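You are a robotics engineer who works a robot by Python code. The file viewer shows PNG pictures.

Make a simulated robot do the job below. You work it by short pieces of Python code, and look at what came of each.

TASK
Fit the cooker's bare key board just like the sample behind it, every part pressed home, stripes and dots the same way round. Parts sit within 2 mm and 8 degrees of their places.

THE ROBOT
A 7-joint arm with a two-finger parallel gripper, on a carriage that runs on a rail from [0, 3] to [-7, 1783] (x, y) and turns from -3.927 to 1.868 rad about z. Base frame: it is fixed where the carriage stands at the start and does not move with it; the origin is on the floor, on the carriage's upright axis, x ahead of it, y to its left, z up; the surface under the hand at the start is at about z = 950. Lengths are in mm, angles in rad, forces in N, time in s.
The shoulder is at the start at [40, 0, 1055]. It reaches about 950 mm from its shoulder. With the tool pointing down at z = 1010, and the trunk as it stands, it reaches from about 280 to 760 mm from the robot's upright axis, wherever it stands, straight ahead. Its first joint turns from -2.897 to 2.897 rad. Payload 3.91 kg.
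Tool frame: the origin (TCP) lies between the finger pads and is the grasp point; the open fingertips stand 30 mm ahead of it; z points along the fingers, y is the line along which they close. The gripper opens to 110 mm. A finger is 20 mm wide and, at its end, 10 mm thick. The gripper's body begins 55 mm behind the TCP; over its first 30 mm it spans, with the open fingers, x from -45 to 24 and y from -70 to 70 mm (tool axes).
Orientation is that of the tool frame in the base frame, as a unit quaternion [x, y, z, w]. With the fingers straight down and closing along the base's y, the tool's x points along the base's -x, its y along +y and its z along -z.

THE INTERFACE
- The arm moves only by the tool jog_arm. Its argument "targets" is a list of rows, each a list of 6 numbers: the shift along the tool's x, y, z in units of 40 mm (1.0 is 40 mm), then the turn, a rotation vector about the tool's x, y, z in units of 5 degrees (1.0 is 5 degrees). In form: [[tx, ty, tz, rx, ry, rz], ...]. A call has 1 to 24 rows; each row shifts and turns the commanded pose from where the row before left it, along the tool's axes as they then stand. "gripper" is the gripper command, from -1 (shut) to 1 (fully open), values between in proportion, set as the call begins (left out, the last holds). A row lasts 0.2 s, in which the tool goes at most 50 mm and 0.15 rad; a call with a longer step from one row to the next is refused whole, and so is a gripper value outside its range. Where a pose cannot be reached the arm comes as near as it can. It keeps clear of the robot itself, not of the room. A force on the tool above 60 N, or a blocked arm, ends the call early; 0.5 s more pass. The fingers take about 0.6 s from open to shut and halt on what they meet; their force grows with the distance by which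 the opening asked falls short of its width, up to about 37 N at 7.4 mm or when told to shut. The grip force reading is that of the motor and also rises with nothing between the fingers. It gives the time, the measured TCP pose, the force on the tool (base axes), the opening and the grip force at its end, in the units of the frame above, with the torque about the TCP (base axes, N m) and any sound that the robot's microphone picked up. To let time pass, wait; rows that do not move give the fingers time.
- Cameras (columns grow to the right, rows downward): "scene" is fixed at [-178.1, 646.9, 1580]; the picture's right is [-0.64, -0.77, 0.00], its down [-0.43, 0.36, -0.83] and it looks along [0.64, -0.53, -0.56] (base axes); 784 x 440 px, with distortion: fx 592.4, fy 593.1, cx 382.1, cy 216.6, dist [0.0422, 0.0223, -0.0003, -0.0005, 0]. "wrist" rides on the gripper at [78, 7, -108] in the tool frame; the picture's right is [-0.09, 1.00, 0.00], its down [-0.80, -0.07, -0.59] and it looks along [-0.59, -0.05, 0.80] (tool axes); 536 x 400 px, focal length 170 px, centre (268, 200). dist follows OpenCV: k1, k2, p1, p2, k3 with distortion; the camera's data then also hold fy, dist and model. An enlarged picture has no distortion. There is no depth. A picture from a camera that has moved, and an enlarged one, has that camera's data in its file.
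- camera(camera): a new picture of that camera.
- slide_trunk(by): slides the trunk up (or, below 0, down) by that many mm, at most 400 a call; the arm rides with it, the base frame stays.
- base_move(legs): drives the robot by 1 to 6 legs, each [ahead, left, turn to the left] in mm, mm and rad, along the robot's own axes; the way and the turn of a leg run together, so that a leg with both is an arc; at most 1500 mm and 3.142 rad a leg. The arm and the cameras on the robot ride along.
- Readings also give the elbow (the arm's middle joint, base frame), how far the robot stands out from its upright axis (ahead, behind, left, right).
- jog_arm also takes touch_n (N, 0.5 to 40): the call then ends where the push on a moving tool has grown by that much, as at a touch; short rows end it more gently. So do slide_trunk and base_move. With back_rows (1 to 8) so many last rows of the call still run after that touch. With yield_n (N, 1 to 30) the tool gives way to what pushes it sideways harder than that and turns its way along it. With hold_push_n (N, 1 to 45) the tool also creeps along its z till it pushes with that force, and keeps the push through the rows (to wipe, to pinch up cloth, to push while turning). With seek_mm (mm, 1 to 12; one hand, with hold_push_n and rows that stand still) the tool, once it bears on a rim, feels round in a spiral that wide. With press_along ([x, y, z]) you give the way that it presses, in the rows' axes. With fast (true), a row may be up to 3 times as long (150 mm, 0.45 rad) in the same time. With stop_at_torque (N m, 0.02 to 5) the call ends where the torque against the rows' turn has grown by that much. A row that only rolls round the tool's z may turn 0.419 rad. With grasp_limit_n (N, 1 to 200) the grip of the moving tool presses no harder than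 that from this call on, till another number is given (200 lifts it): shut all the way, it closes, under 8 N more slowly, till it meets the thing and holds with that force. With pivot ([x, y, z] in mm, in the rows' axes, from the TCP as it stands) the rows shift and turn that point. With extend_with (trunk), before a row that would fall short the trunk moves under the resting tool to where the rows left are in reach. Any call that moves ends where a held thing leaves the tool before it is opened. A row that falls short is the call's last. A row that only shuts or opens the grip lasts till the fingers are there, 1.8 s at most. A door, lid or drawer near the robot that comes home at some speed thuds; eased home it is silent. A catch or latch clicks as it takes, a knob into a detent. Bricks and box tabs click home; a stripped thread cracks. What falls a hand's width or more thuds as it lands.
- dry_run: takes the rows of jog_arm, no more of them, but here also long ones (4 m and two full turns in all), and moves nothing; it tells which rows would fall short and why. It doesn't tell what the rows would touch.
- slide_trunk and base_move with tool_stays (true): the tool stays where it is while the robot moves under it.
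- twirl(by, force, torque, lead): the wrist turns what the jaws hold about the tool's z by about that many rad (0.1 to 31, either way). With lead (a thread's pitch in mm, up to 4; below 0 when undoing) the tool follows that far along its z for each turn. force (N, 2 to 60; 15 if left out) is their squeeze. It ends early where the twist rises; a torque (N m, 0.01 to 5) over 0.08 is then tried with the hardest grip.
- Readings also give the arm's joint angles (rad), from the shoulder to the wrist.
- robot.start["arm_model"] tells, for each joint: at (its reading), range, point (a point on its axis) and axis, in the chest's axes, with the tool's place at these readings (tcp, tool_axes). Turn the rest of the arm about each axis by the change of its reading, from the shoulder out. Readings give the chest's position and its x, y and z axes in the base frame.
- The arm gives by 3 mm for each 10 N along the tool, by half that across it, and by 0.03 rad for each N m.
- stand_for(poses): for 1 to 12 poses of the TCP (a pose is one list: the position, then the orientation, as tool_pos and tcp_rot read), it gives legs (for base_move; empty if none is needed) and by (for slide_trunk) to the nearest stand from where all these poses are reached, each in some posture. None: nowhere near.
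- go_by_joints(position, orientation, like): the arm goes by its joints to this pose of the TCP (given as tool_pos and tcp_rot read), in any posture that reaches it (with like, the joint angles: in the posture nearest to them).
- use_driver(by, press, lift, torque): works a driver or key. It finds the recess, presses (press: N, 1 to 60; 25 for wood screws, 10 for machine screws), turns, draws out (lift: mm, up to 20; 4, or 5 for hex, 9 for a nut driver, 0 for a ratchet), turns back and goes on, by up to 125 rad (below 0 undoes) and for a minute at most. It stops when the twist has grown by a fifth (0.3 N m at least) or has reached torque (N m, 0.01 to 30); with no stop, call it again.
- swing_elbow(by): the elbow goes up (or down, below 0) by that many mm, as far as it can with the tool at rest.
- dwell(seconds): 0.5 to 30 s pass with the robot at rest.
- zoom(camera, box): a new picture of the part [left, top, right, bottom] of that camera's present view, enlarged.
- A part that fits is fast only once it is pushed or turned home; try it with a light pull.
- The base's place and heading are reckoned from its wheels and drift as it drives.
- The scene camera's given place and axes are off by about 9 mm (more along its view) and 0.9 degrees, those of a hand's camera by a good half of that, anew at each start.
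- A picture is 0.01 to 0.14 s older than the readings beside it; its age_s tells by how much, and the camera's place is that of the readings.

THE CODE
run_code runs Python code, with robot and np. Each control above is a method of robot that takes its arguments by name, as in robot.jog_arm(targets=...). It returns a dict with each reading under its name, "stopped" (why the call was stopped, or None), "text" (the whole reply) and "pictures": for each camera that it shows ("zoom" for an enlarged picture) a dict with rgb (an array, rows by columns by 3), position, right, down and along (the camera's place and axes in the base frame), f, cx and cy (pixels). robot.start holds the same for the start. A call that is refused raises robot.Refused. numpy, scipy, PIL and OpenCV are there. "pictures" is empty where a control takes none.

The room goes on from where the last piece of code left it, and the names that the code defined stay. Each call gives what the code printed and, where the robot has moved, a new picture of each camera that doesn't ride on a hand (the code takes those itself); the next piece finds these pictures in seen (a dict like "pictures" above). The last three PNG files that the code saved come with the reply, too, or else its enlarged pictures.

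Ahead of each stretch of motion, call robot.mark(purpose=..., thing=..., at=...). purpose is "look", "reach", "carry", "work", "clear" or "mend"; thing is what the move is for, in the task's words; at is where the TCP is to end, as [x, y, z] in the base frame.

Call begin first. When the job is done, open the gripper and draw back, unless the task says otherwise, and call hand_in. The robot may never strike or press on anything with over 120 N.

Request:
begin()

```text
The code runs in /workdir/runs/start0.
clock: 0.0
tool_pos: [419.5, -19.6, 1253.4]
tcp_rot: [0.0, 1.0, 0.0, 0.0]
ft_force: [-0.5, 0.3, -0.7]
torque: [-0.02, -0.02, 0.0]
gripper_width: 109.9
finger_force: 0.1
joint angles: [0.115, -0.049, 0.059, 1.665, 0.003, 1.527, -0.056]
elbow: [59.5, 0.4, 1435.0]
trunk travel left (down, up): [-500.0, 90.0]
robot x, y, heading: [-0.7, -1.3, 0.001]
stands out: [465.0, 209.0, 1994.0, 209.0]
chest position: [1.2, 0.3, 1055.8]
chest axes: [[1.0, 0.0, 0.0], [0.0, 1.0, 0.0], [0.0, 0.0, 1.0]]
at 0 s; pictures: scene
```

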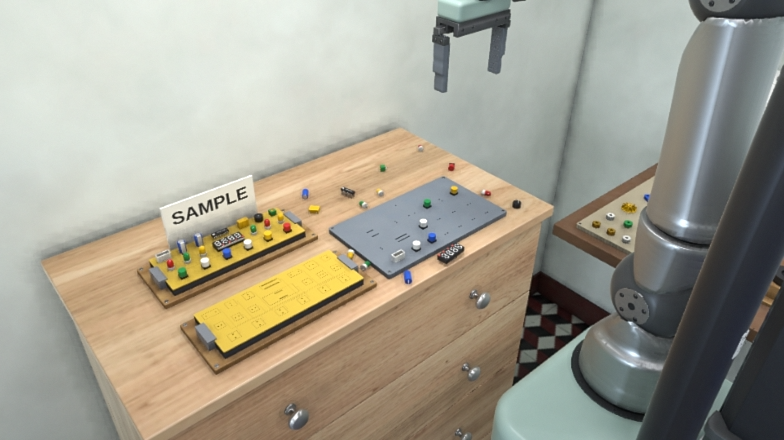

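```python
from PIL import Image
print(robot.start.keys())
print({k:v for k,v in robot.start.items() if k not in('pictures','text')})
for k,p in robot.start['pictures'].items(): print(k,{a:b for a,b in p.items() if a!='rgb'})
def save(p,n): Image.fromarray(p['rgb']).save(n)
z=robot.zoom(camera='scene',box=[130,160,330,320]); save(z['pictures']['zoom'],'a.png'); print({a:b for a,b in z['pictures']['zoom'].items() if a!='rgb'},z['pictures']['zoom']['rgb'].shape)
z=robot.zoom(camera='scene',box=[290,130,540,300]); save(z['pictures']['zoom'],'b.png')
w=robot.camera(camera='wrist'); save(w['pictures']['wrist'],'c.png'); print({a:b for a,b in w['pictures']['wrist'].items() if a!='rgb'})
```

```text
dict_keys(['stopped', 'text', 'clock', 'tool_pos', 'tcp_rot', 'ft_force', 'torque', 'gripper_width', 'finger_force', 'joint angles', 'elbow', 'trunk travel left (down, up)', 'robot x, y, heading', 'stands out', 'chest position', 'chest axes', 'pictures', 'arm_model'])
{'stopped': None, 'clock': 0.0, 'tool_pos': [419.5, -19.6, 1253.4], 'tcp_rot': [0.0, 1.0, 0.0, 0.0], 'ft_force': [-0.5, 0.3, -0.7], 'torque': [-0.02, -0.02, 0.0], 'gripper_width': 109.9, 'finger_force': 0.1, 'joint angles': [0.115, -0.049, 0.059, 1.665, 0.003, 1.527, -0.056], 'elbow': [59.5, 0.4, 1435.0], 'trunk travel left (down, up)': [-500.0, 90.0], 'robot x, y, heading': [-0.7, -1.3, 0.001], 'stands out': [465.0, 209.0, 1994.0, 209.0], 'chest position': [1.2, 0.3, 1055.8], 'chest axes': [[1.0, 0.0, 0.0], [0.0, 1.0, 0.0], [0.0, 0.0, 1.0]], 'arm_model': {'at': [0.11537, -0.04957, 0.06021, 1.66452, 0.00297, 1.52646, -0.0555], 'range': [[-2.86234, 2.86234], [-1.46608, 2.05949], [-2.56563, 2.56563], [0.03491, 2.56563], [-2.86234, 2.86234], [-2.00713, 2.00713], [-3.00197, 3.00197]], 'point': [[40.0, 0.0, -160.0], [40.0,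 0.0, 0.0], [34.4, 0.7, 113.9], [59.0, 0.1, 381.4], [175.6, -6.3, 414.1], [419.7, -19.8, 403.3], [419.7, -19.8, 333.3]], 'axis': [[0.0, 0.0, -1.0], [0.1152, 0.9933, 0.0], [-0.0493, 0.0057, 0.9988], [0.0553, 0.9985, -0.003], [0.9975, -0.0554, -0.0442], [0.0554, 0.9985, 0.0], [0.0001, -0.0001, -1.0]], 'slides': [False, False, False, False, False, False, False], 'tcp': [419.8, -19.8, 198.3], 'tool_axes': [[-1.0, 0.0, -0.0001], [0.0, 1.0, -0.0001], [0.0001, -0.0001, -1.0]]}}
scene {'position': array([-178.1,  646.9, 1580. ]), 'right': array([-0.6423, -0.7665,  0.    ]), 'down': array([-0.4259,  0.3569, -0.8314]), 'along': array([ 0.6373, -0.534 , -0.5556]), 'f': 592.4, 'cx': 382.1, 'cy': 216.6, 'fy': 593.1, 'dist': array([ 0.0422,  0.0223, -0.0003, -0.0005,  0.    ]), 'model': 'radial', 'age_s': 0.106}
wrist {'position': array([ 340.1,  -14.1, 1362.4]), 'right': array([ 0.0891,  0.996 , -0.0019]), 'down': array([ 0.8003, -0.0704,  0.5953]), 'along': array([ 0.5928, -0.0547, -0.8035]), 'f': 169.7, 'cx': 268.0, 'cy': 200.0, 'age_s': 0.099}
{'position': array([-178.1,  646.9, 1580. ]), 'right': array([-0.6423, -0.7665,  0.    ]), 'down': array([-0.4259,  0.3569, -0.8314]), 'along': array([ 0.6373, -0.534 , -0.5556]), 'f': 1646.2, 'cx': 811.3, 'cy': 156.8, 'age_s': 0.106} (443, 784, 3)
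{'position': array([ 340.1,  -14.1, 1362.4]), 'right': array([ 0.0891,  0.996 , -0.0019]), 'down': array([ 0.8003, -0.0704,  0.5953]), 'along': array([ 0.5928, -0.0547, -0.8035]), 'f': 169.7, 'cx': 268.0, 'cy': 200.0, 'age_s': 0.099}
at 0 s; pictures: a.png, b.png, c.png
```

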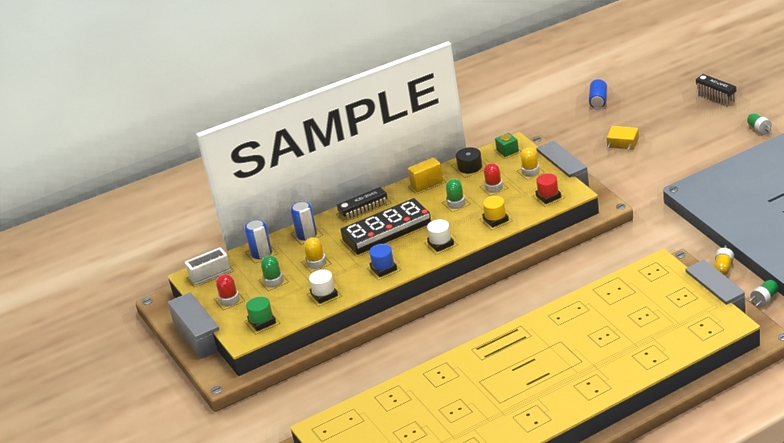

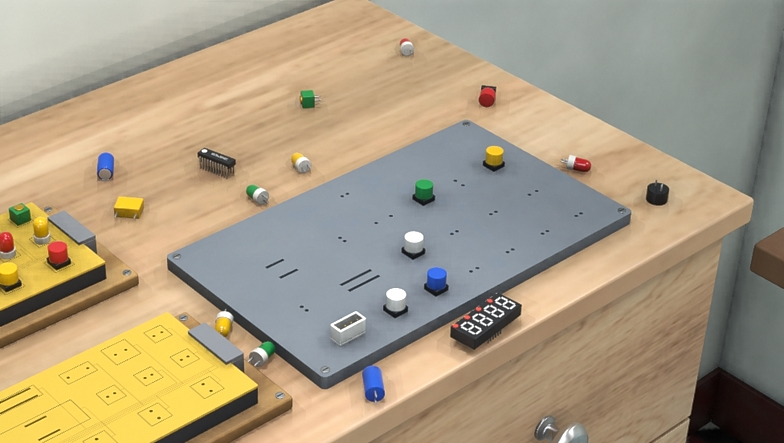

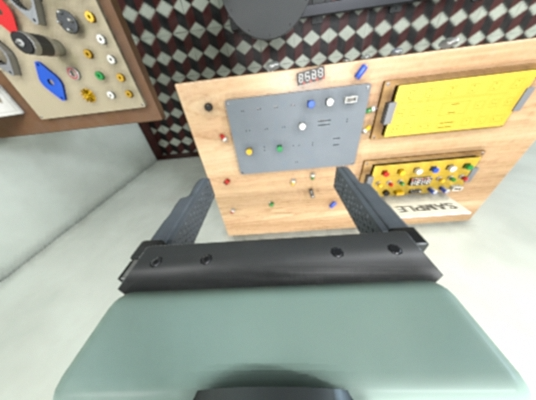

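```python
def zs(box,n,cam='scene'):
    z=robot.zoom(camera=cam,box=box); p=z['pictures']['zoom']; save(p,n); return p
Z={}
Z['s1']=zs([135,225,235,300],'a.png')
Z['s2']=zs([195,205,275,265],'b.png')
Z['s3']=zs([235,195,320,255],'c.png')
```

```text
at 0 s; pictures: a.png, b.png, c.png
```

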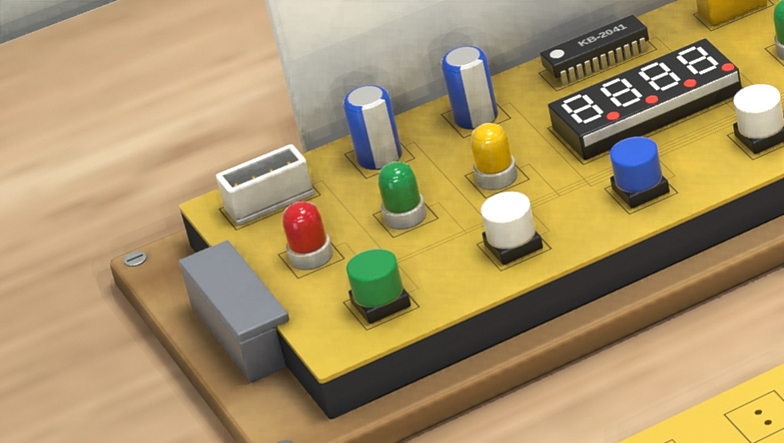

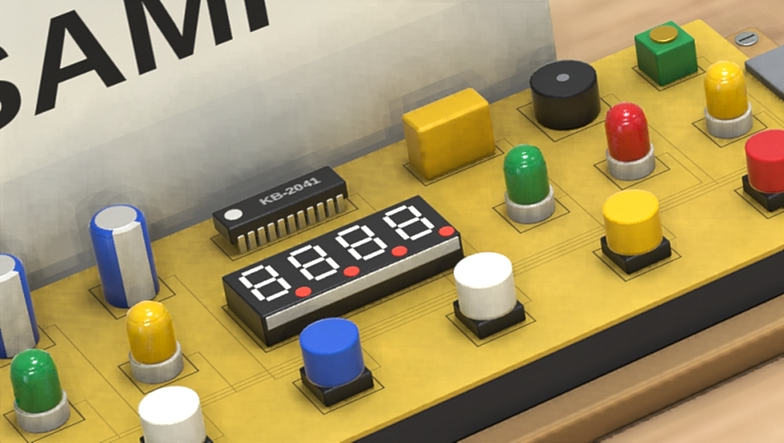

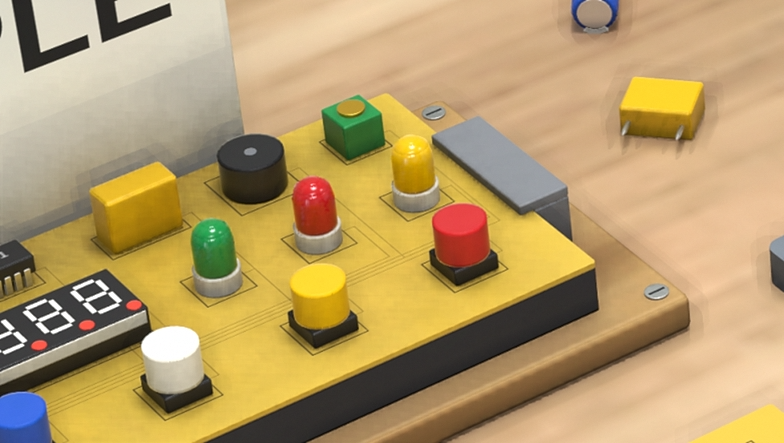

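```python
Z['b1']=zs([185,290,285,365],'a.png')
Z['b2']=zs([235,262,335,332],'b.png')
Z['b3']=zs([285,240,385,305],'c.png')
```

```text
at 0 s; pictures: a.png, b.png, c.png
```

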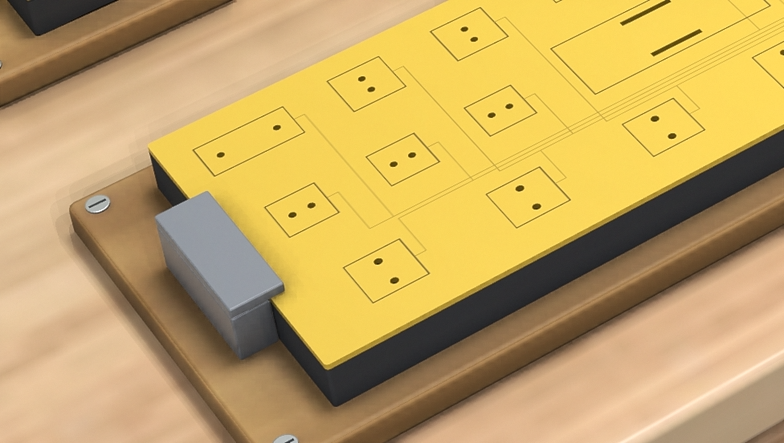

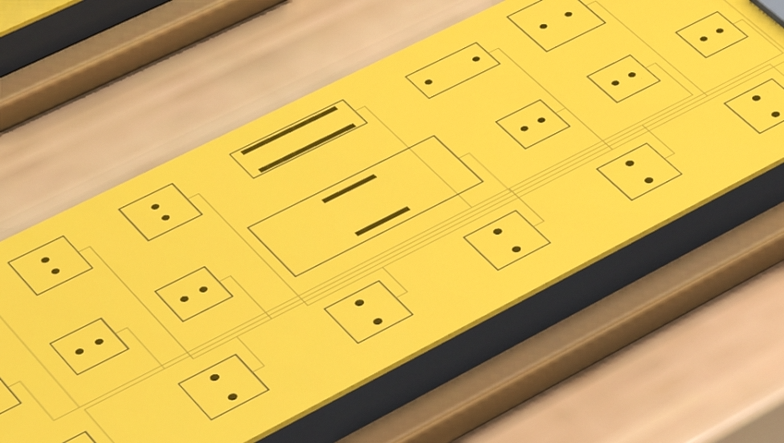

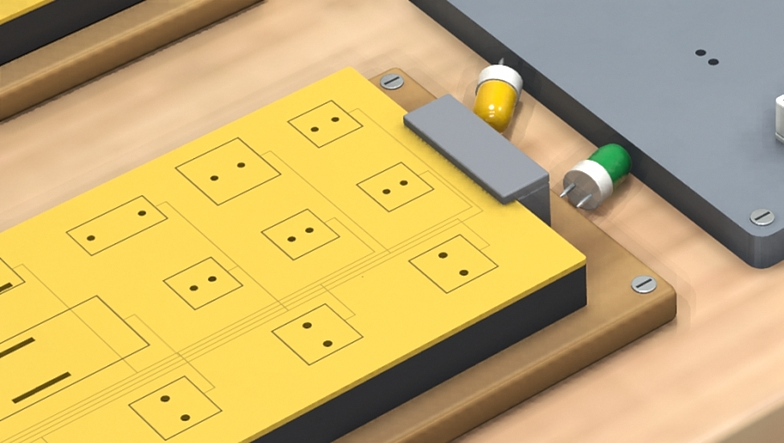

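```python
Z['p1']=zs([292,172,392,225],'a.png')
Z['p2']=zs([378,225,478,290],'b.png')
Z['p3']=zs([430,155,530,215],'c.png')
```

```text
at 0 s; pictures: a.png, b.png, c.png
```

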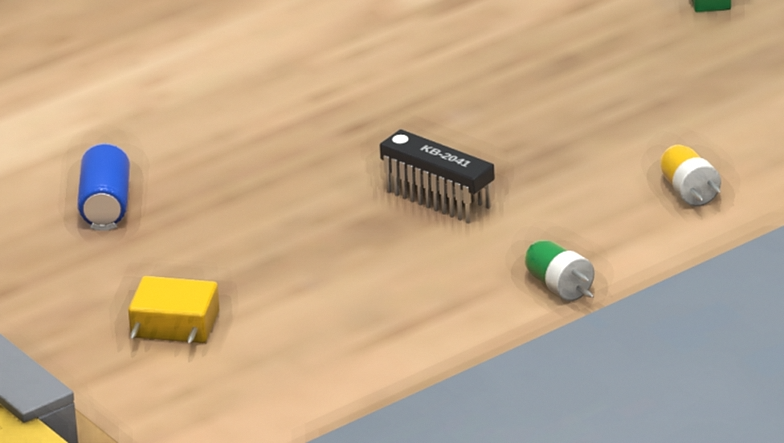

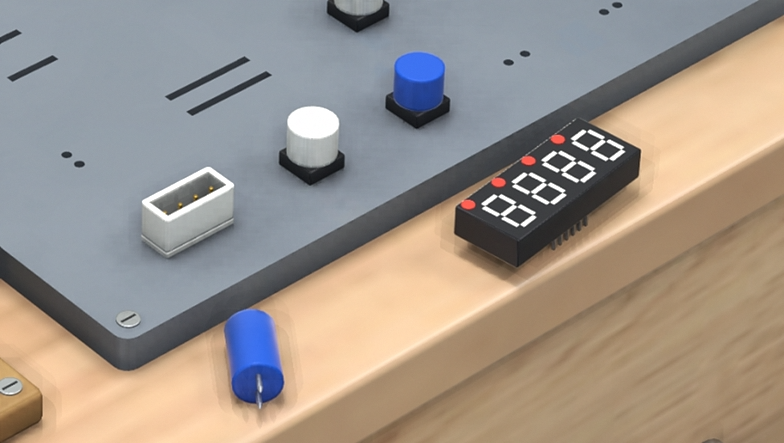

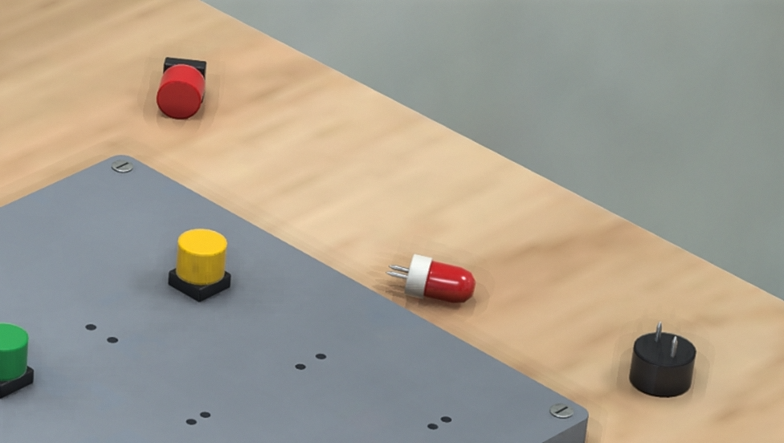

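```python
Z['p4']=zs([365,135,465,185],'a.png')
Z['w1']=zs([190,50,400,230],'b.png','wrist')
Z['w2']=zs([350,55,536,225],'c.png','wrist')
for k in ('w1','w2'): print({a:b for a,b in Z[k].items() if a!='rgb'},Z[k]['rgb'].shape)
```

```text
{'position': array([ 340.1,  -14.1, 1362.4]), 'right': array([ 0.0891,  0.996 , -0.0019]), 'down': array([ 0.8003, -0.0704,  0.5953]), 'along': array([ 0.5928, -0.0547, -0.8035]), 'f': 377.1, 'cx': 208.0, 'cy': 333.3, 'age_s': 0.099} (400, 536, 3)
{'position': array([ 340.1,  -14.1, 1362.4]), 'right': array([ 0.0891,  0.996 , -0.0019]), 'down': array([ 0.8003, -0.0704,  0.5953]), 'along': array([ 0.5928, -0.0547, -0.8035]), 'f': 399.3, 'cx': -94.6, 'cy': 341.2, 'age_s': 0.099} (400, 536, 3)
at 0 s; pictures: a.png, b.png, c.png
```

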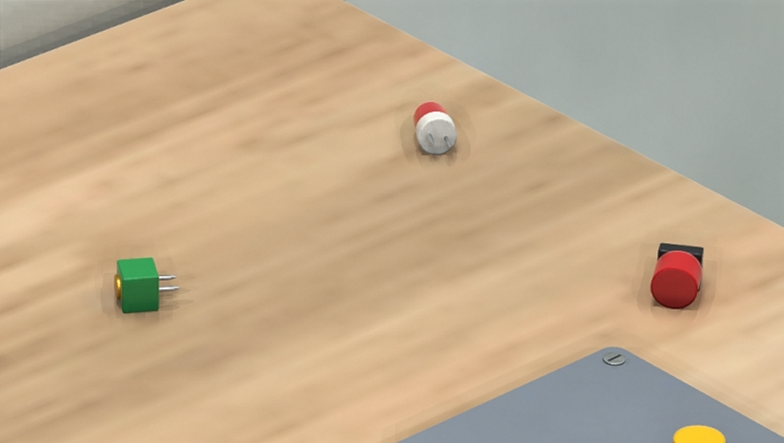

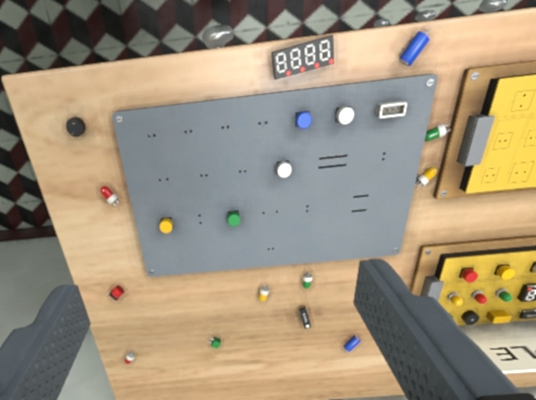

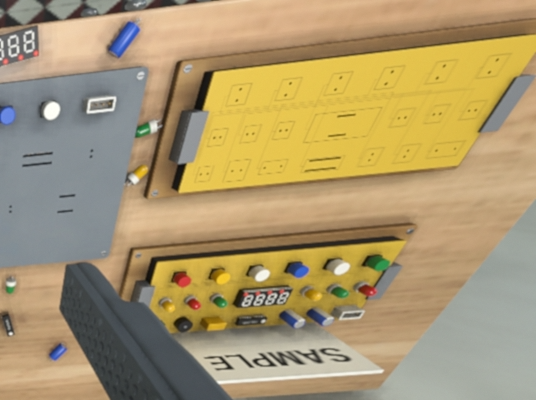

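```python
import time, cv2, pickle
from scipy.spatial.transform import Rotation as Rot
from scipy.optimize import least_squares
def camR(p): return np.array([p['right'],p['down'],p['along']]).T
def proj(p,P):
    Q=(np.asarray(P,float)-p['position'])@camR(p)
    return np.stack([p['f']*Q[...,0]/Q[...,2]+p['cx'],p['f']*Q[...,1]/Q[...,2]+p['cy']],-1)
def ray(p,uv):
    uv=np.asarray(uv,float)
    d=np.stack([(uv[...,0]-p['cx'])/p['f'],(uv[...,1]-p['cy'])/p['f'],np.ones(uv.shape[:-1])],-1)@camR(p).T
    return d/np.linalg.norm(d,axis=-1,keepdims=True)
def back(p,uv,z):
    d=ray(p,uv); t=(z-p['position'][2])/d[...,2]
    return p['position']+d*t[...,None]
def tri(obs):
    A=np.zeros((3,3));b=np.zeros(3)
    for p,uv in obs:
        d=ray(p,uv);M=np.eye(3)-np.outer(d,d);A+=M;b+=M@p['position']
    X=np.linalg.solve(A,b)
    return X,[np.linalg.norm(np.cross(X-p['position'],ray(p,uv))) for p,uv in obs]
def zoomp(cam,box): return robot.zoom(camera=cam,box=[float(b) for b in box])['pictures']['zoom']
t=time.time()
p=zoomp('scene',[410,0,540,100]); save(p,'a.png'); print(p['f'],time.time()-t)
for k in ('s1','b1','b3','p1'): print(k,Z[k]['f'],Z[k]['cx'],Z[k]['cy'],Z[k]['rgb'].shape)
print(tri([(Z['b3'],(391,81)),(Z['w2'],(156,193))]))
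print(tri([(Z['b3'],(643,284)),(Z['w2'],(188,67))]))
print(tri([(Z['b3'],(762,216)),(Z['w1'],(430,82))]))
print(tri([(Z['p3'],(561,411)),(Z['w1'],(119,119))]))
print(tri([(Z['p3'],(122,166)),(Z['w1'],(152,270))]))
print(tri([(Z['b3'],(453,264)),(Z['w2'],(239,94))]))
print(tri([(Z['b1'],(386,271)),(Z['w2'],(494,66))]))
print(tri([(Z['b3'],(325,124)),(Z['w2'],(204,174))]))
print(tri([(Z['b1'],(249,141)),(Z['w2'],(446,149))]))
```

```text
2650.1 1.6806423664093018
s1 3518.0 1554.5 -49.8 (443, 784, 3)
b1 3514.2 1259.7 -432.4 (443, 784, 3)
b3 4046.4 713.0 -159.4 (443, 784, 3)
p1 4647.5 706.1 363.5 (443, 784, 3)
(array([469.57802598, 204.57940872, 987.77191783]), [np.float64(1.1030398075115628), np.float64(1.103039807511596)])
(array([374.02711025, 203.73510121, 985.29438086]), [np.float64(1.0993832673222406), np.float64(1.0993832673223347)])
(array([375.56671043, 167.61423521, 985.71563434]), [np.float64(0.44902117767877203), np.float64(0.44902117767898736)])
(array([375.27950365, -97.99271892, 990.09924247]), [np.float64(3.8314879472519756), np.float64(3.831487947251961)])
(array([518.0607991 , -91.41294159, 999.11139166]), [np.float64(1.2064047911567872), np.float64(1.2064047911567983)])
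(array([394.4403827 , 241.62588131, 998.19857717]), [np.float64(1.235694043606206), np.float64(1.2356940436062818)])
(array([393.61516629, 426.99675576, 997.25007494]), [np.float64(2.133814416140547), np.float64(2.1338144161401638)])
(array([453.05470632, 234.8208392 , 999.29321407]), [np.float64(1.3765587367441705), np.float64(1.376558736744262)])
(array([451.89299914, 431.6301345 , 997.97613559]), [np.float64(2.6261084470911125), np.float64(2.626108447091295)])
at 0 s; pictures: a.png
```

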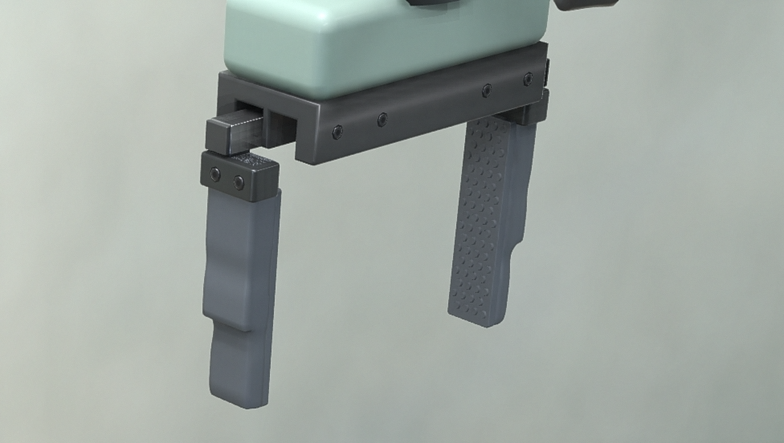

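```python
Z['f1']=zoomp('scene',[420,45,520,100]); save(Z['f1'],'a.png')
Z['f2']=zoomp('wrist',[150,160,240,250]); save(Z['f2'],'b.png')
Z['f3']=zoomp('wrist',[320,155,410,245]); save(Z['f3'],'c.png')
for k in ('f1','f2','f3'): print({a:b for a,b in Z[k].items() if a!='rgb'})
```

```text
{'position': array([-178.1,  646.9, 1580. ]), 'right': array([-0.6423, -0.7665,  0.    ]), 'down': array([-0.4259,  0.3569, -0.8314]), 'along': array([ 0.6373, -0.534 , -0.5556]), 'f': 4662.7, 'cx': -297.5, 'cy': 1350.0, 'age_s': 0.106}
{'position': array([ 340.1,  -14.1, 1362.4]), 'right': array([ 0.0891,  0.996 , -0.0019]), 'down': array([ 0.8003, -0.0704,  0.5953]), 'along': array([ 0.5928, -0.0547, -0.8035]), 'f': 754.2, 'cx': 592.4, 'cy': 177.8, 'age_s': 0.099}
{'position': array([ 340.1,  -14.1, 1362.4]), 'right': array([ 0.0891,  0.996 , -0.0019]), 'down': array([ 0.8003, -0.0704,  0.5953]), 'along': array([ 0.5928, -0.0547, -0.8035]), 'f': 754.2, 'cx': -163.1, 'cy': 200.0, 'age_s': 0.099}
at 0 s; pictures: a.png, b.png, c.png
```

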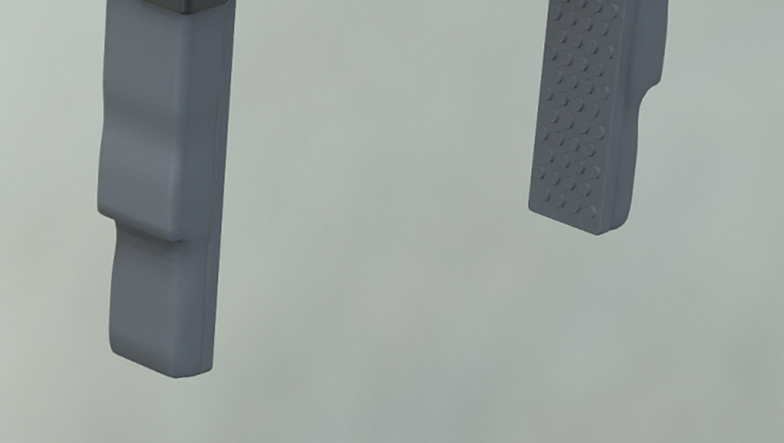

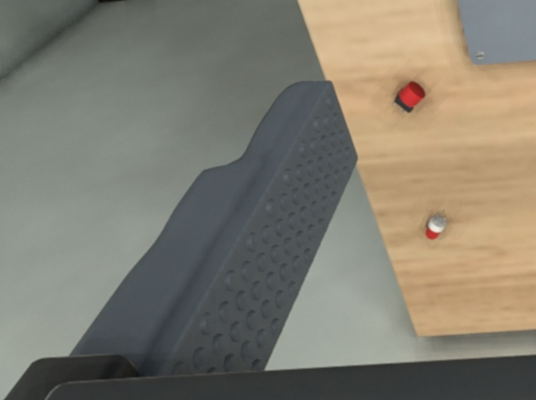

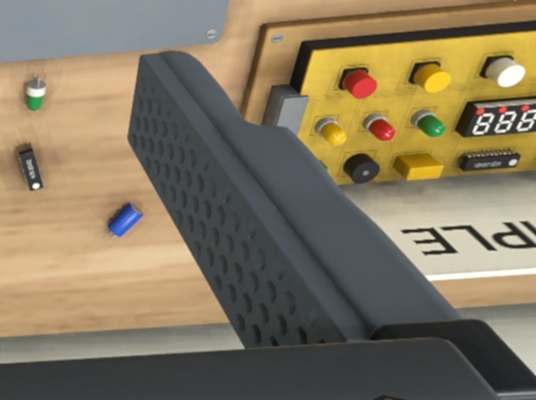

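```python
SZ={'scene':(784,440),'wrist':(536,400)}
def big(cam,box,s=6.0):
    W,H=SZ[cam]; tw,th=W/s,H/s
    l,t,r,b=box
    ov=4
    nx=max(1,int(np.ceil((r-l-ov)/(tw-ov)))); ny=max(1,int(np.ceil((b-t-ov)/(th-ov))))
    xs=np.linspace(l,r-tw,nx) if nx>1 else [(l+r-tw)/2]
    ys=np.linspace(t,b-th,ny) if ny>1 else [(t+b-th)/2]
    tiles=[]
    for y in ys:
        for x in xs:
            x=min(max(x,0),W-tw); y=min(max(y,0),H-th)
            tiles.append(zoomp(cam,[x,y,x+tw,y+th]))
    F=tiles[0]['f']
    ext=np.array([[-q['cx']/q['f'],-q['cy']/q['f'],(q['rgb'].shape[1]-q['cx'])/q['f'],(q['rgb'].shape[0]-q['cy'])/q['f']] for q in tiles])
    x0,y0=ext[:,0].min(),ext[:,1].min(); x1,y1=ext[:,2].max(),ext[:,3].max()
    w,h=int(round((x1-x0)*F)),int(round((y1-y0)*F))
    acc=np.zeros((h,w,3),np.float32); wt=np.zeros((h,w),np.float32)
    cx,cy=-x0*F,-y0*F
    for q in tiles:
        k=F/q['f']
        M=np.array([[k,0,cx-k*q['cx']+0.5*k-0.5],[0,k,cy-k*q['cy']+0.5*k-0.5]])
        hh,ww=q['rgb'].shape[:2]
        m=np.minimum(np.minimum(np.arange(ww),np.arange(ww)[::-1])[None,:],np.minimum(np.arange(hh),np.arange(hh)[::-1])[:,None]).astype(np.float32)
        m=np.clip(m,0,15)+1e-3
        a=cv2.warpAffine(q['rgb'].astype(np.float32),M,(w,h),flags=cv2.INTER_CUBIC,borderMode=cv2.BORDER_REPLICATE)
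        mm=cv2.warpAffine(m,M,(w,h),flags=cv2.INTER_LINEAR)
        acc+=a*mm[...,None]; wt+=mm
    out=dict(tiles[0]); out['rgb']=np.clip(acc/np.maximum(wt,1e-6)[...,None],0,255).astype(np.uint8)
    out['f']=F; out['cx']=cx; out['cy']=cy; out['cam']=cam
    return out
t=time.time()
S0=big('scene',[130,135,530,380]); print(S0['rgb'].shape,S0['f'],time.time()-t)
W0=big('wrist',[190,55,536,225]); print(W0['rgb'].shape,W0['f'],time.time()-t)
save(S0,'a.png'); save(W0,'b.png')
```

```text
(1487, 2414, 3) 3596.3 30.676641941070557
(1020, 2075, 3) 1017.7 46.68725776672363
at 0 s; pictures: none, as the robot has not moved
```

View /workdir/runs/start0/a.png

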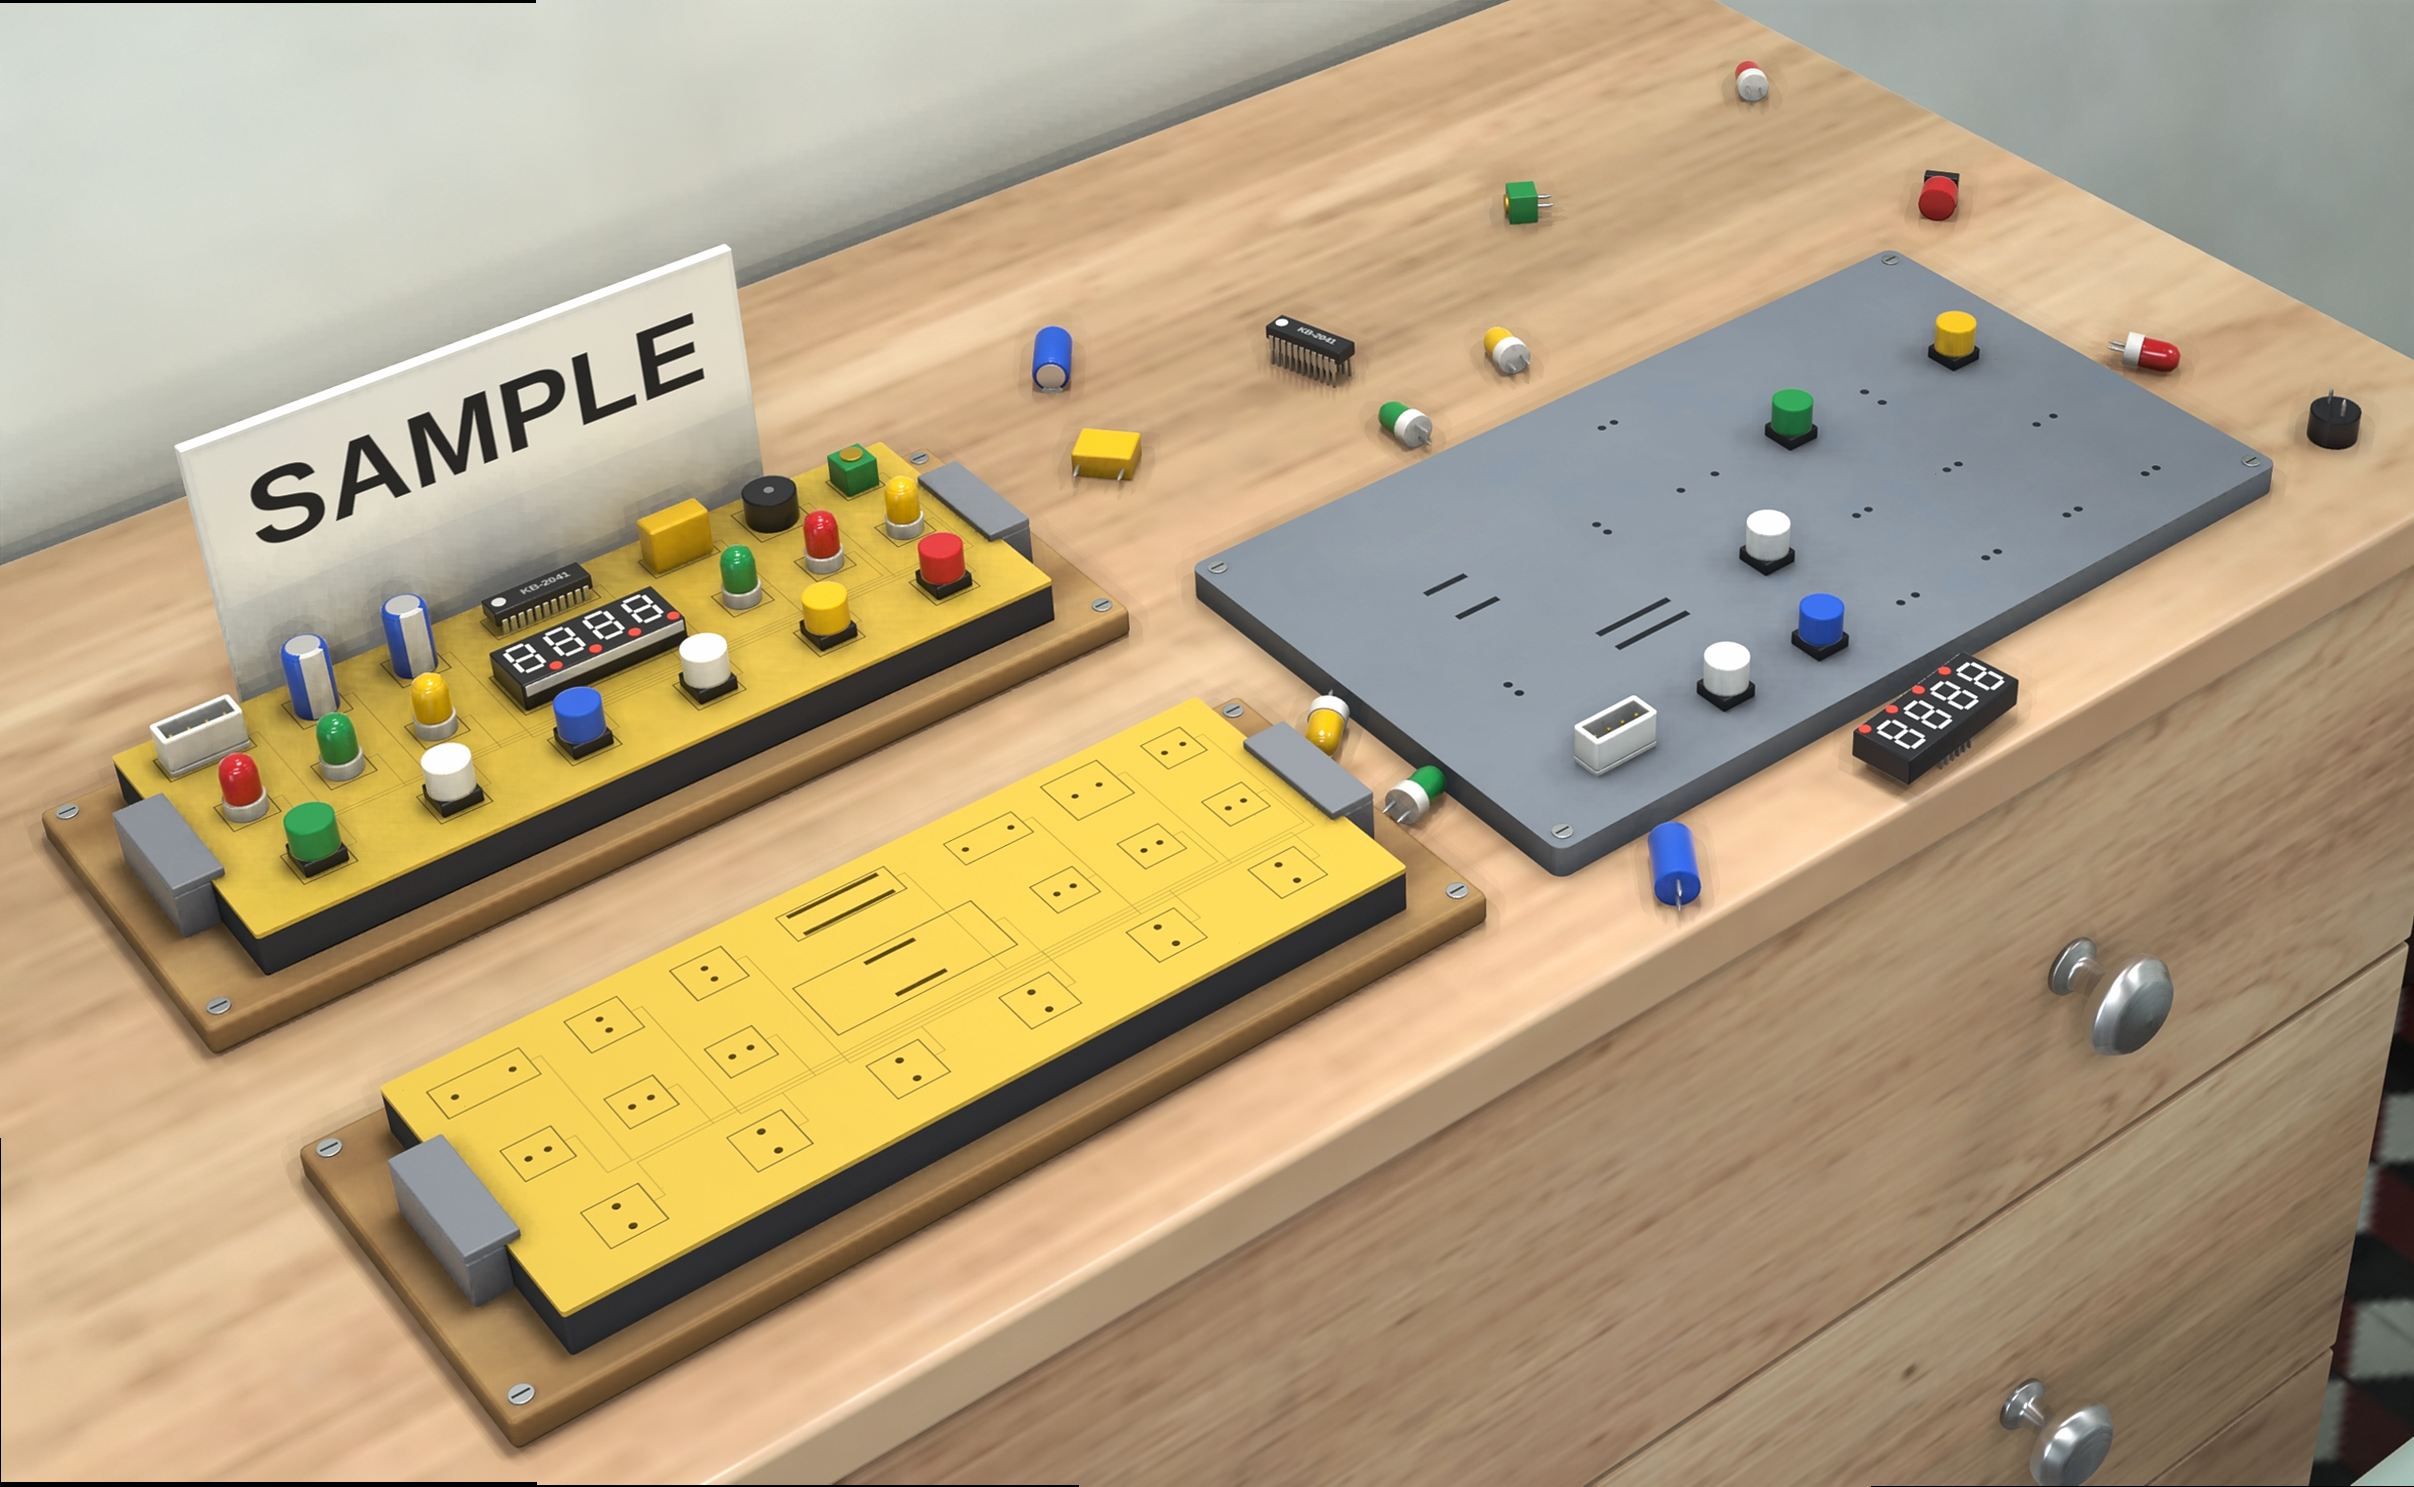

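View /workdir/runs/start0/b.png

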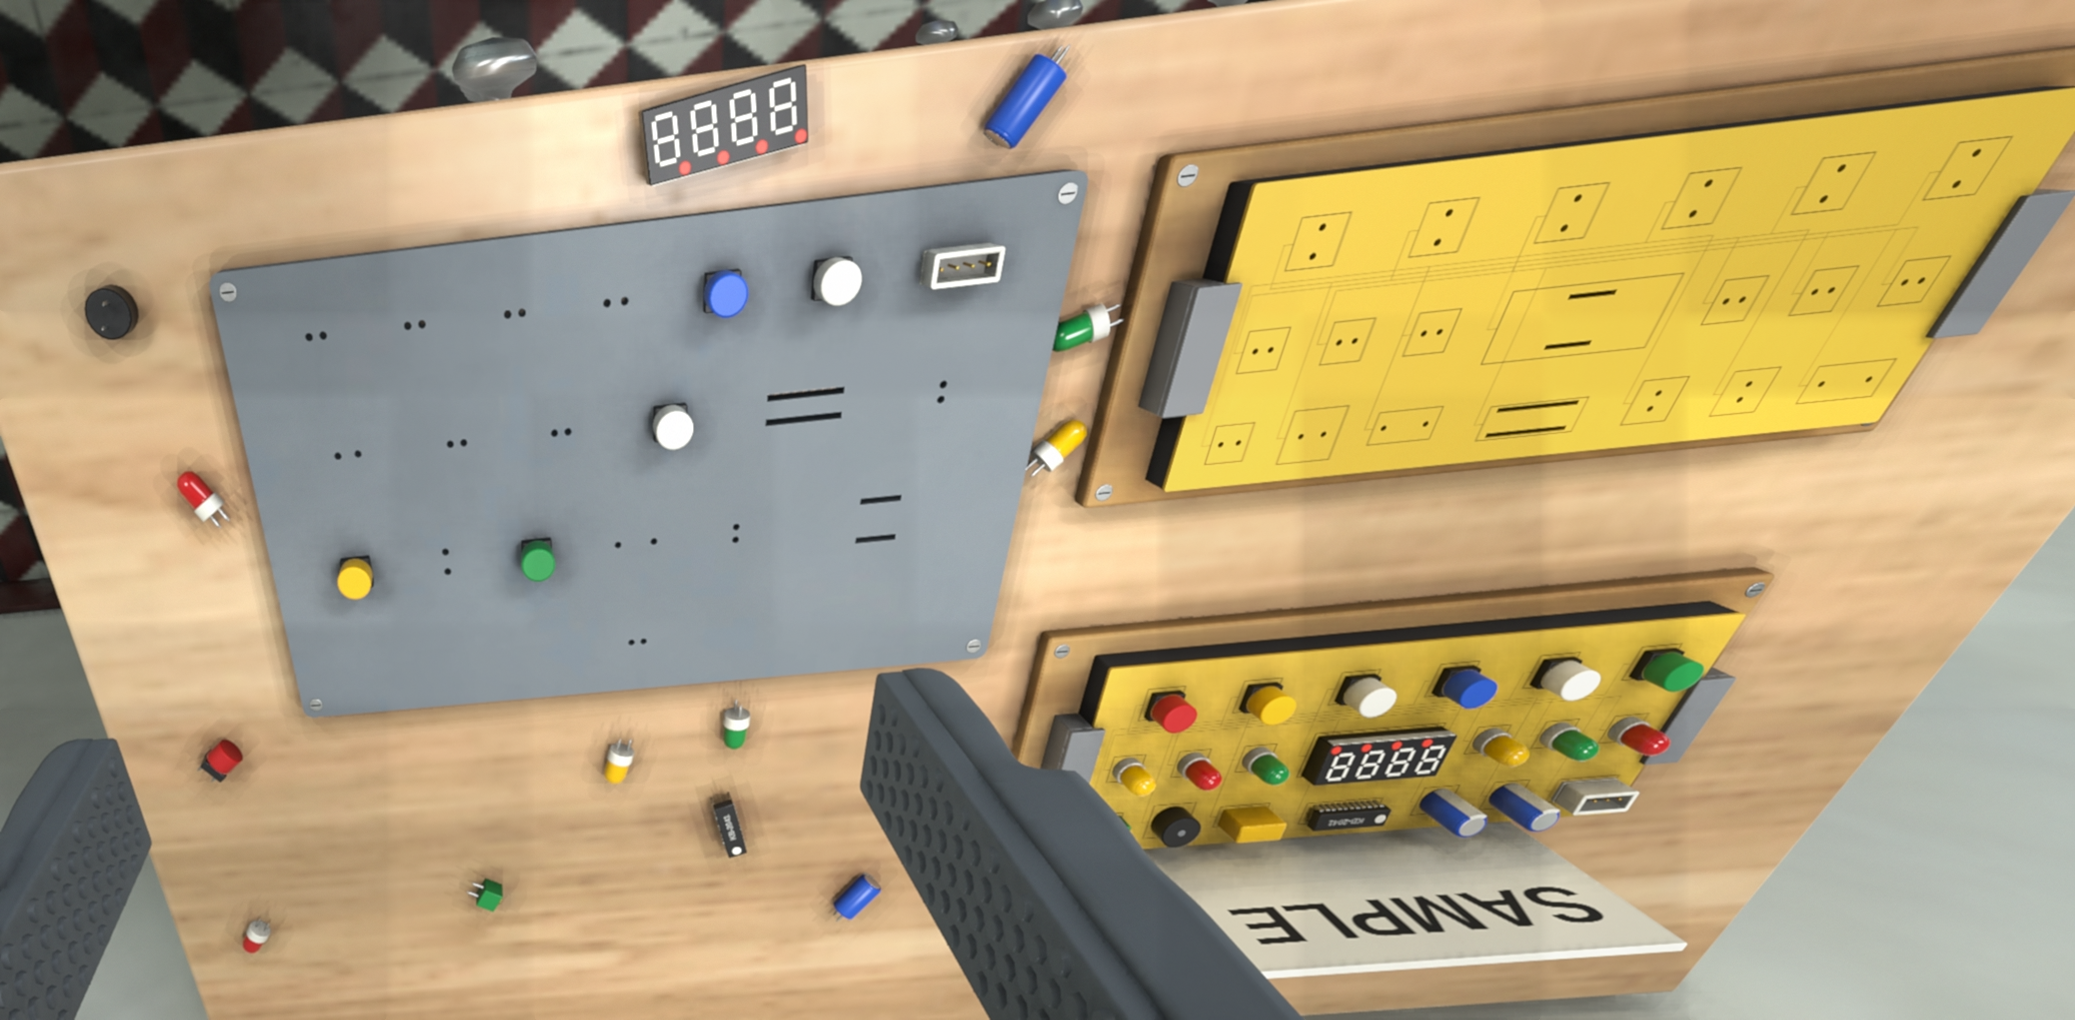

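```python
def blob(p,uv,r=7,it=3):
    g=p['rgb'].astype(np.float32).mean(2) if 'g' not in p else p['g']; p['g']=g
    u,v=uv
    R=int(np.ceil(r*2.2))+1
    for _ in range(it):
        x0,y0=int(u)-R,int(v)-R
        if x0<0 or y0<0 or x0+2*R+1>g.shape[1] or y0+2*R+1>g.shape[0]: return None
        a=g[y0:y0+2*R+1,x0:x0+2*R+1]
        yy,xx=np.mgrid[y0:y0+2*R+1,x0:x0+2*R+1]+0.5
        d=np.hypot(xx-u,yy-v)
        bg=np.percentile(a[(d>r)&(d<2.2*r)],60); mn=a[d<r].min()
        if bg-mn<15: return None
        w=np.clip((bg-a)/(bg-mn)-0.25,0,0.5)*(d<r)
        u,v=(w*xx).sum()/w.sum(),(w*yy).sum()/w.sum()
    return np.array([u,v])
pairs={
'conn':([(455,1097),(512,1069)],[(1868,379),(1821,383)]),
'cap1':([(599,1019),(609,1030)],[(1742,398),(1748,384)]),
'cap2':([(704,968),(714,979)],[(1651,407),(1657,394)]),
'film':([(965,849),(1011,827)],[(1425,424),(1384,428)]),
'buz':([(1075,796),(1099,784)],[(1323,434),(1301,436)]),
'trim':([(1164,752),(1182,744)],[(1237,443),(1221,444)]),
'L1':([(528,1158),(548,1149)],[(1921,280),(1904,282)]),
'L2':([(632,1106),(650,1097)],[(1831,290),(1815,291)]),
'L3':([(732,1056),(750,1047)],[(1741,299),(1725,301)]),
'L4':([(1056,894),(1073,886)],[(1440,332),(1424,333)]),
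'L5':([(1144,850),(1160,842)],[(1355,340),(1339,342)]),
'L6':([(1228,808),(1243,800)],[(1271,349),(1255,351)]),
'B1':([(616,1206),(633,1225)],[(1956,184),(1976,153)]),
'B2':([(761,1131),(778,1150)],[(1824,199),(1841,168)]),
'B3':([(899,1060),(917,1078)],[(1693,213),(1708,183)]),
'B4':([(1031,992),(1049,1009)],[(1564,228),(1577,198)]),
'B5':([(1158,926),(1176,943)],[(1437,242),(1448,213)]),
'B6':([(1279,864),(1297,880)],[(1313,256),(1322,227)]),
't1':([(2145,473),(2156,468)],[(323,336),(309,337)]),
't2':([(2067,515),(2078,509)],[(422,324),(408,326)]),
't3':([(1986,558),(1997,552)],[(522,313),(508,315)]),
't4':([(1901,602),(1915,595)],[(625,301),(607,303)]),
't5':([(2037,424),(2053,416)],[(358,454),(338,456)]),
't6':([(1947,470),(1958,464)],[(464,443),(450,444)]),
't7':([(1857,515),(1868,510)],[(568,432),(554,433)]),
't8':([(1508,685),(1519,692)],[(941,399),(943,384)]),
't9':([(1864,392),(1882,402)],[(448,571),(445,552)]),
't10':([(1681,490),(1715,474)],[(654,541),(618,545)]),
't11':([(1596,525),(1607,532)],[(735,539),(736,527)]),
't12':([(1602,428),(1613,422)],[(643,641),(631,642)]),
}
names=[];oS=[];oW=[]
for k,(a,b) in pairs.items():
    for i in range(2):
        names.append((k,i)); oS.append(blob(S0,a[i],6.3)); oW.append(blob(W0,b[i],6))
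oS=np.array(oS);oW=np.array(oW); isT=np.array([n[0][0]=='t' and n[0]!='trim' for n in names])
def pose_of(r): return np.array(r['tool_pos'],float),Rot.from_quat(r['tcp_rot']).as_matrix()
def orth(R):
    u,_,vt=np.linalg.svd(R); return u@vt
p0,R0=pose_of(robot.start)
print('cam in tool',R0.T@(W0['position']-p0), R0.T@camR(W0))
HE0=(R0.T@(W0['position']-p0),orth(R0.T@camR(W0)))
SC0=(S0['position'].copy(),orth(camR(S0)))
def setpose(p,pos,R):
    q=dict(p); q['position']=pos; q['right'],q['down'],q['along']=R[:,0],R[:,1],R[:,2]; return q
fc=[('f2',(331,81),(10,-55,30)),('f2',(357,157),(-10,-55,30)),('f3',(140,55),(10,55,30)),('f3',(128,139),(-10,55,30)),
    ('f1',(529,209),(-10,-55,30)),('f1',(598,234),(10,-55,30)),('f1',(212,370),(10,55,30))]
def unpack(x):
    sc=(SC0[0]+x[0:3],Rot.from_rotvec(x[3:6]).as_matrix()@SC0[1])
    he=(HE0[0]+x[6:9],Rot.from_rotvec(x[9:12]).as_matrix()@HE0[1])
    return sc,he
def res(x,show=False):
    sc,he=unpack(x); wc=(p0+R0@he[0],R0@he[1])
    P=np.c_[x[17:].reshape(-1,2),np.where(isT,x[12],x[13])]
    r=[((proj(setpose(S0,*sc),P)-oS)/0.3).ravel(),((proj(setpose(W0,*wc),P)-oW)/0.3).ravel()]
    rf=[]
    for k,uv,q in fc:
        c=setpose(Z[k],*(sc if k=='f1' else wc)); q=np.array(q,float); q=q+np.array([np.sign(q[0])*x[14],np.sign(q[1])*x[15],x[16]])
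        rf.append(proj(c,p0+R0@q)-np.array(uv))
    if show: print(np.std(r[0])*.3,np.std(r[1])*.3,np.round(rf,1))
    r+=[np.ravel(rf)/2.0,x[0:3]/7,x[3:6]/0.012,x[6:9]/4,x[9:12]/0.007,x[14:17]/1.0]
    return np.concatenate(r)
x=np.r_[np.zeros(12),965,975,0,0,0,np.array([tri([(S0,a),(W0,b)])[0][:2] for a,b in zip(oS,oW)]).ravel()]
s=least_squares(res,x,x_scale='jac'); x=s.x; res(x,True)
print(np.round(x[:17],4)); print(np.round(np.sqrt(np.diag(np.linalg.inv(s.jac.T@s.jac)))[:19],4))
P=np.c_[x[17:].reshape(-1,2),np.where(isT,x[12],x[13])]
for i in range(0,len(P),2): print(names[i][0],np.round((P[i]+P[i+1])/2,2),np.round(P[i]-P[i+1],2))
xBA0=x
```

```text
cam in tool [  79.4    5.5 -109. ] [[-0.0891 -0.8003 -0.5928]
 [ 0.996  -0.0704 -0.0547]
 [ 0.0019 -0.5953  0.8035]]
0.03469967702100113 0.03544730676007912 [[ 0.  -0.3]
 [ 0.6  0.5]
 [ 0.2  0. ]
 [-0.7 -0.1]
 [ 0.4 -0.1]
 [ 0.4  0.7]
 [-0.6 -0.4]]
[-3.985500e+00  1.786500e+00 -4.797700e+00  8.200000e-03  7.900000e-03
  9.500000e-03 -1.005200e+00 -4.505000e-01  6.073200e+00  5.900000e-03
 -1.200000e-03  8.900000e-03  9.624988e+02  9.763286e+02 -5.599000e-01
  3.922000e-01 -4.775000e-01]
[4.4266e+00 4.6825e+00 2.4980e+00 6.0000e-04 5.0000e-04 2.8000e-03
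 5.8130e-01 3.4030e-01 1.2689e+00 4.0000e-04 9.0000e-04 2.8000e-03
 2.1010e+00 2.0191e+00 1.9460e-01 4.0550e-01 9.6560e-01 1.3614e+00
 3.0861e+00]
conn [459.64 441.02 976.33] [-0.04 14.88  0.  ]
cap1 [459.78 409.3  976.33] [4.94 0.01 0.  ]
cap2 [459.88 380.58 976.33] [4.98 0.02 0.  ]
film [460.21 299.33 976.33] [-0.08 13.88  0.  ]
buz [460.33 268.61 976.33] [-0.01  7.56  0.  ]
trim [460.43 240.85 976.33] [-0.04  5.96  0.  ]
L1 [429.89 441.89 976.33] [-0.03  4.95  0.  ]
L2 [430.01 415.14 976.33] [-0.04  4.96  0.  ]
L3 [430.11 388.39 976.33] [-0.02  4.95  0.  ]
L4 [430.5  295.27 976.33] [-0.02  4.95  0.  ]
L5 [430.6  268.5  976.33] [-0.03  4.95  0.  ]
L6 [430.71 241.75 976.33] [-0.01  4.93  0.  ]
B1 [399.19 435.82 976.33] [7.92 0.04 0.  ]
B2 [399.32 398.17 976.33] [7.94 0.04 0.  ]
B3 [399.47 360.51 976.33] [7.92 0.04 0.  ]
B4 [399.65 322.9  976.33] [7.92 0.01 0.  ]
B5 [399.8  285.22 976.33] [7.94 0.03 0.  ]
B6 [399.95 247.56 976.33] [7.93 0.02 0.  ]
t1 [397.64 -76.18 962.5 ] [-0.01  4.97  0.  ]
t2 [397.51 -41.6  962.5 ] [-0.01  4.96  0.  ]
t3 [397.38  -7.01 962.5 ] [-0.    4.94  0.  ]
t4 [397.24  27.49 962.5 ] [0.   5.98 0.  ]
t5 [437.67 -71.79 962.5 ] [-0.05  7.54  0.  ]
t6 [437.52 -31.15 962.5 ] [-0.03  4.97  0.  ]
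t7 [437.36   7.13 962.5 ] [-0.01  4.94  0.  ]
t8 [436.78 142.71 962.5 ] [ 4.95 -0.    0.  ]
t9 [481.17 -39.85 962.5 ] [7.92 0.01 0.  ]
t10 [480.85  34.27 962.5 ] [-0.07 13.87  0.  ]
t11 [480.69  72.65 962.5 ] [4.97 0.03 0.  ]
t12 [522.06  34.9  962.5 ] [-0.01  4.95  0.  ]
at 0 s; pictures: none, as the robot has not moved
```

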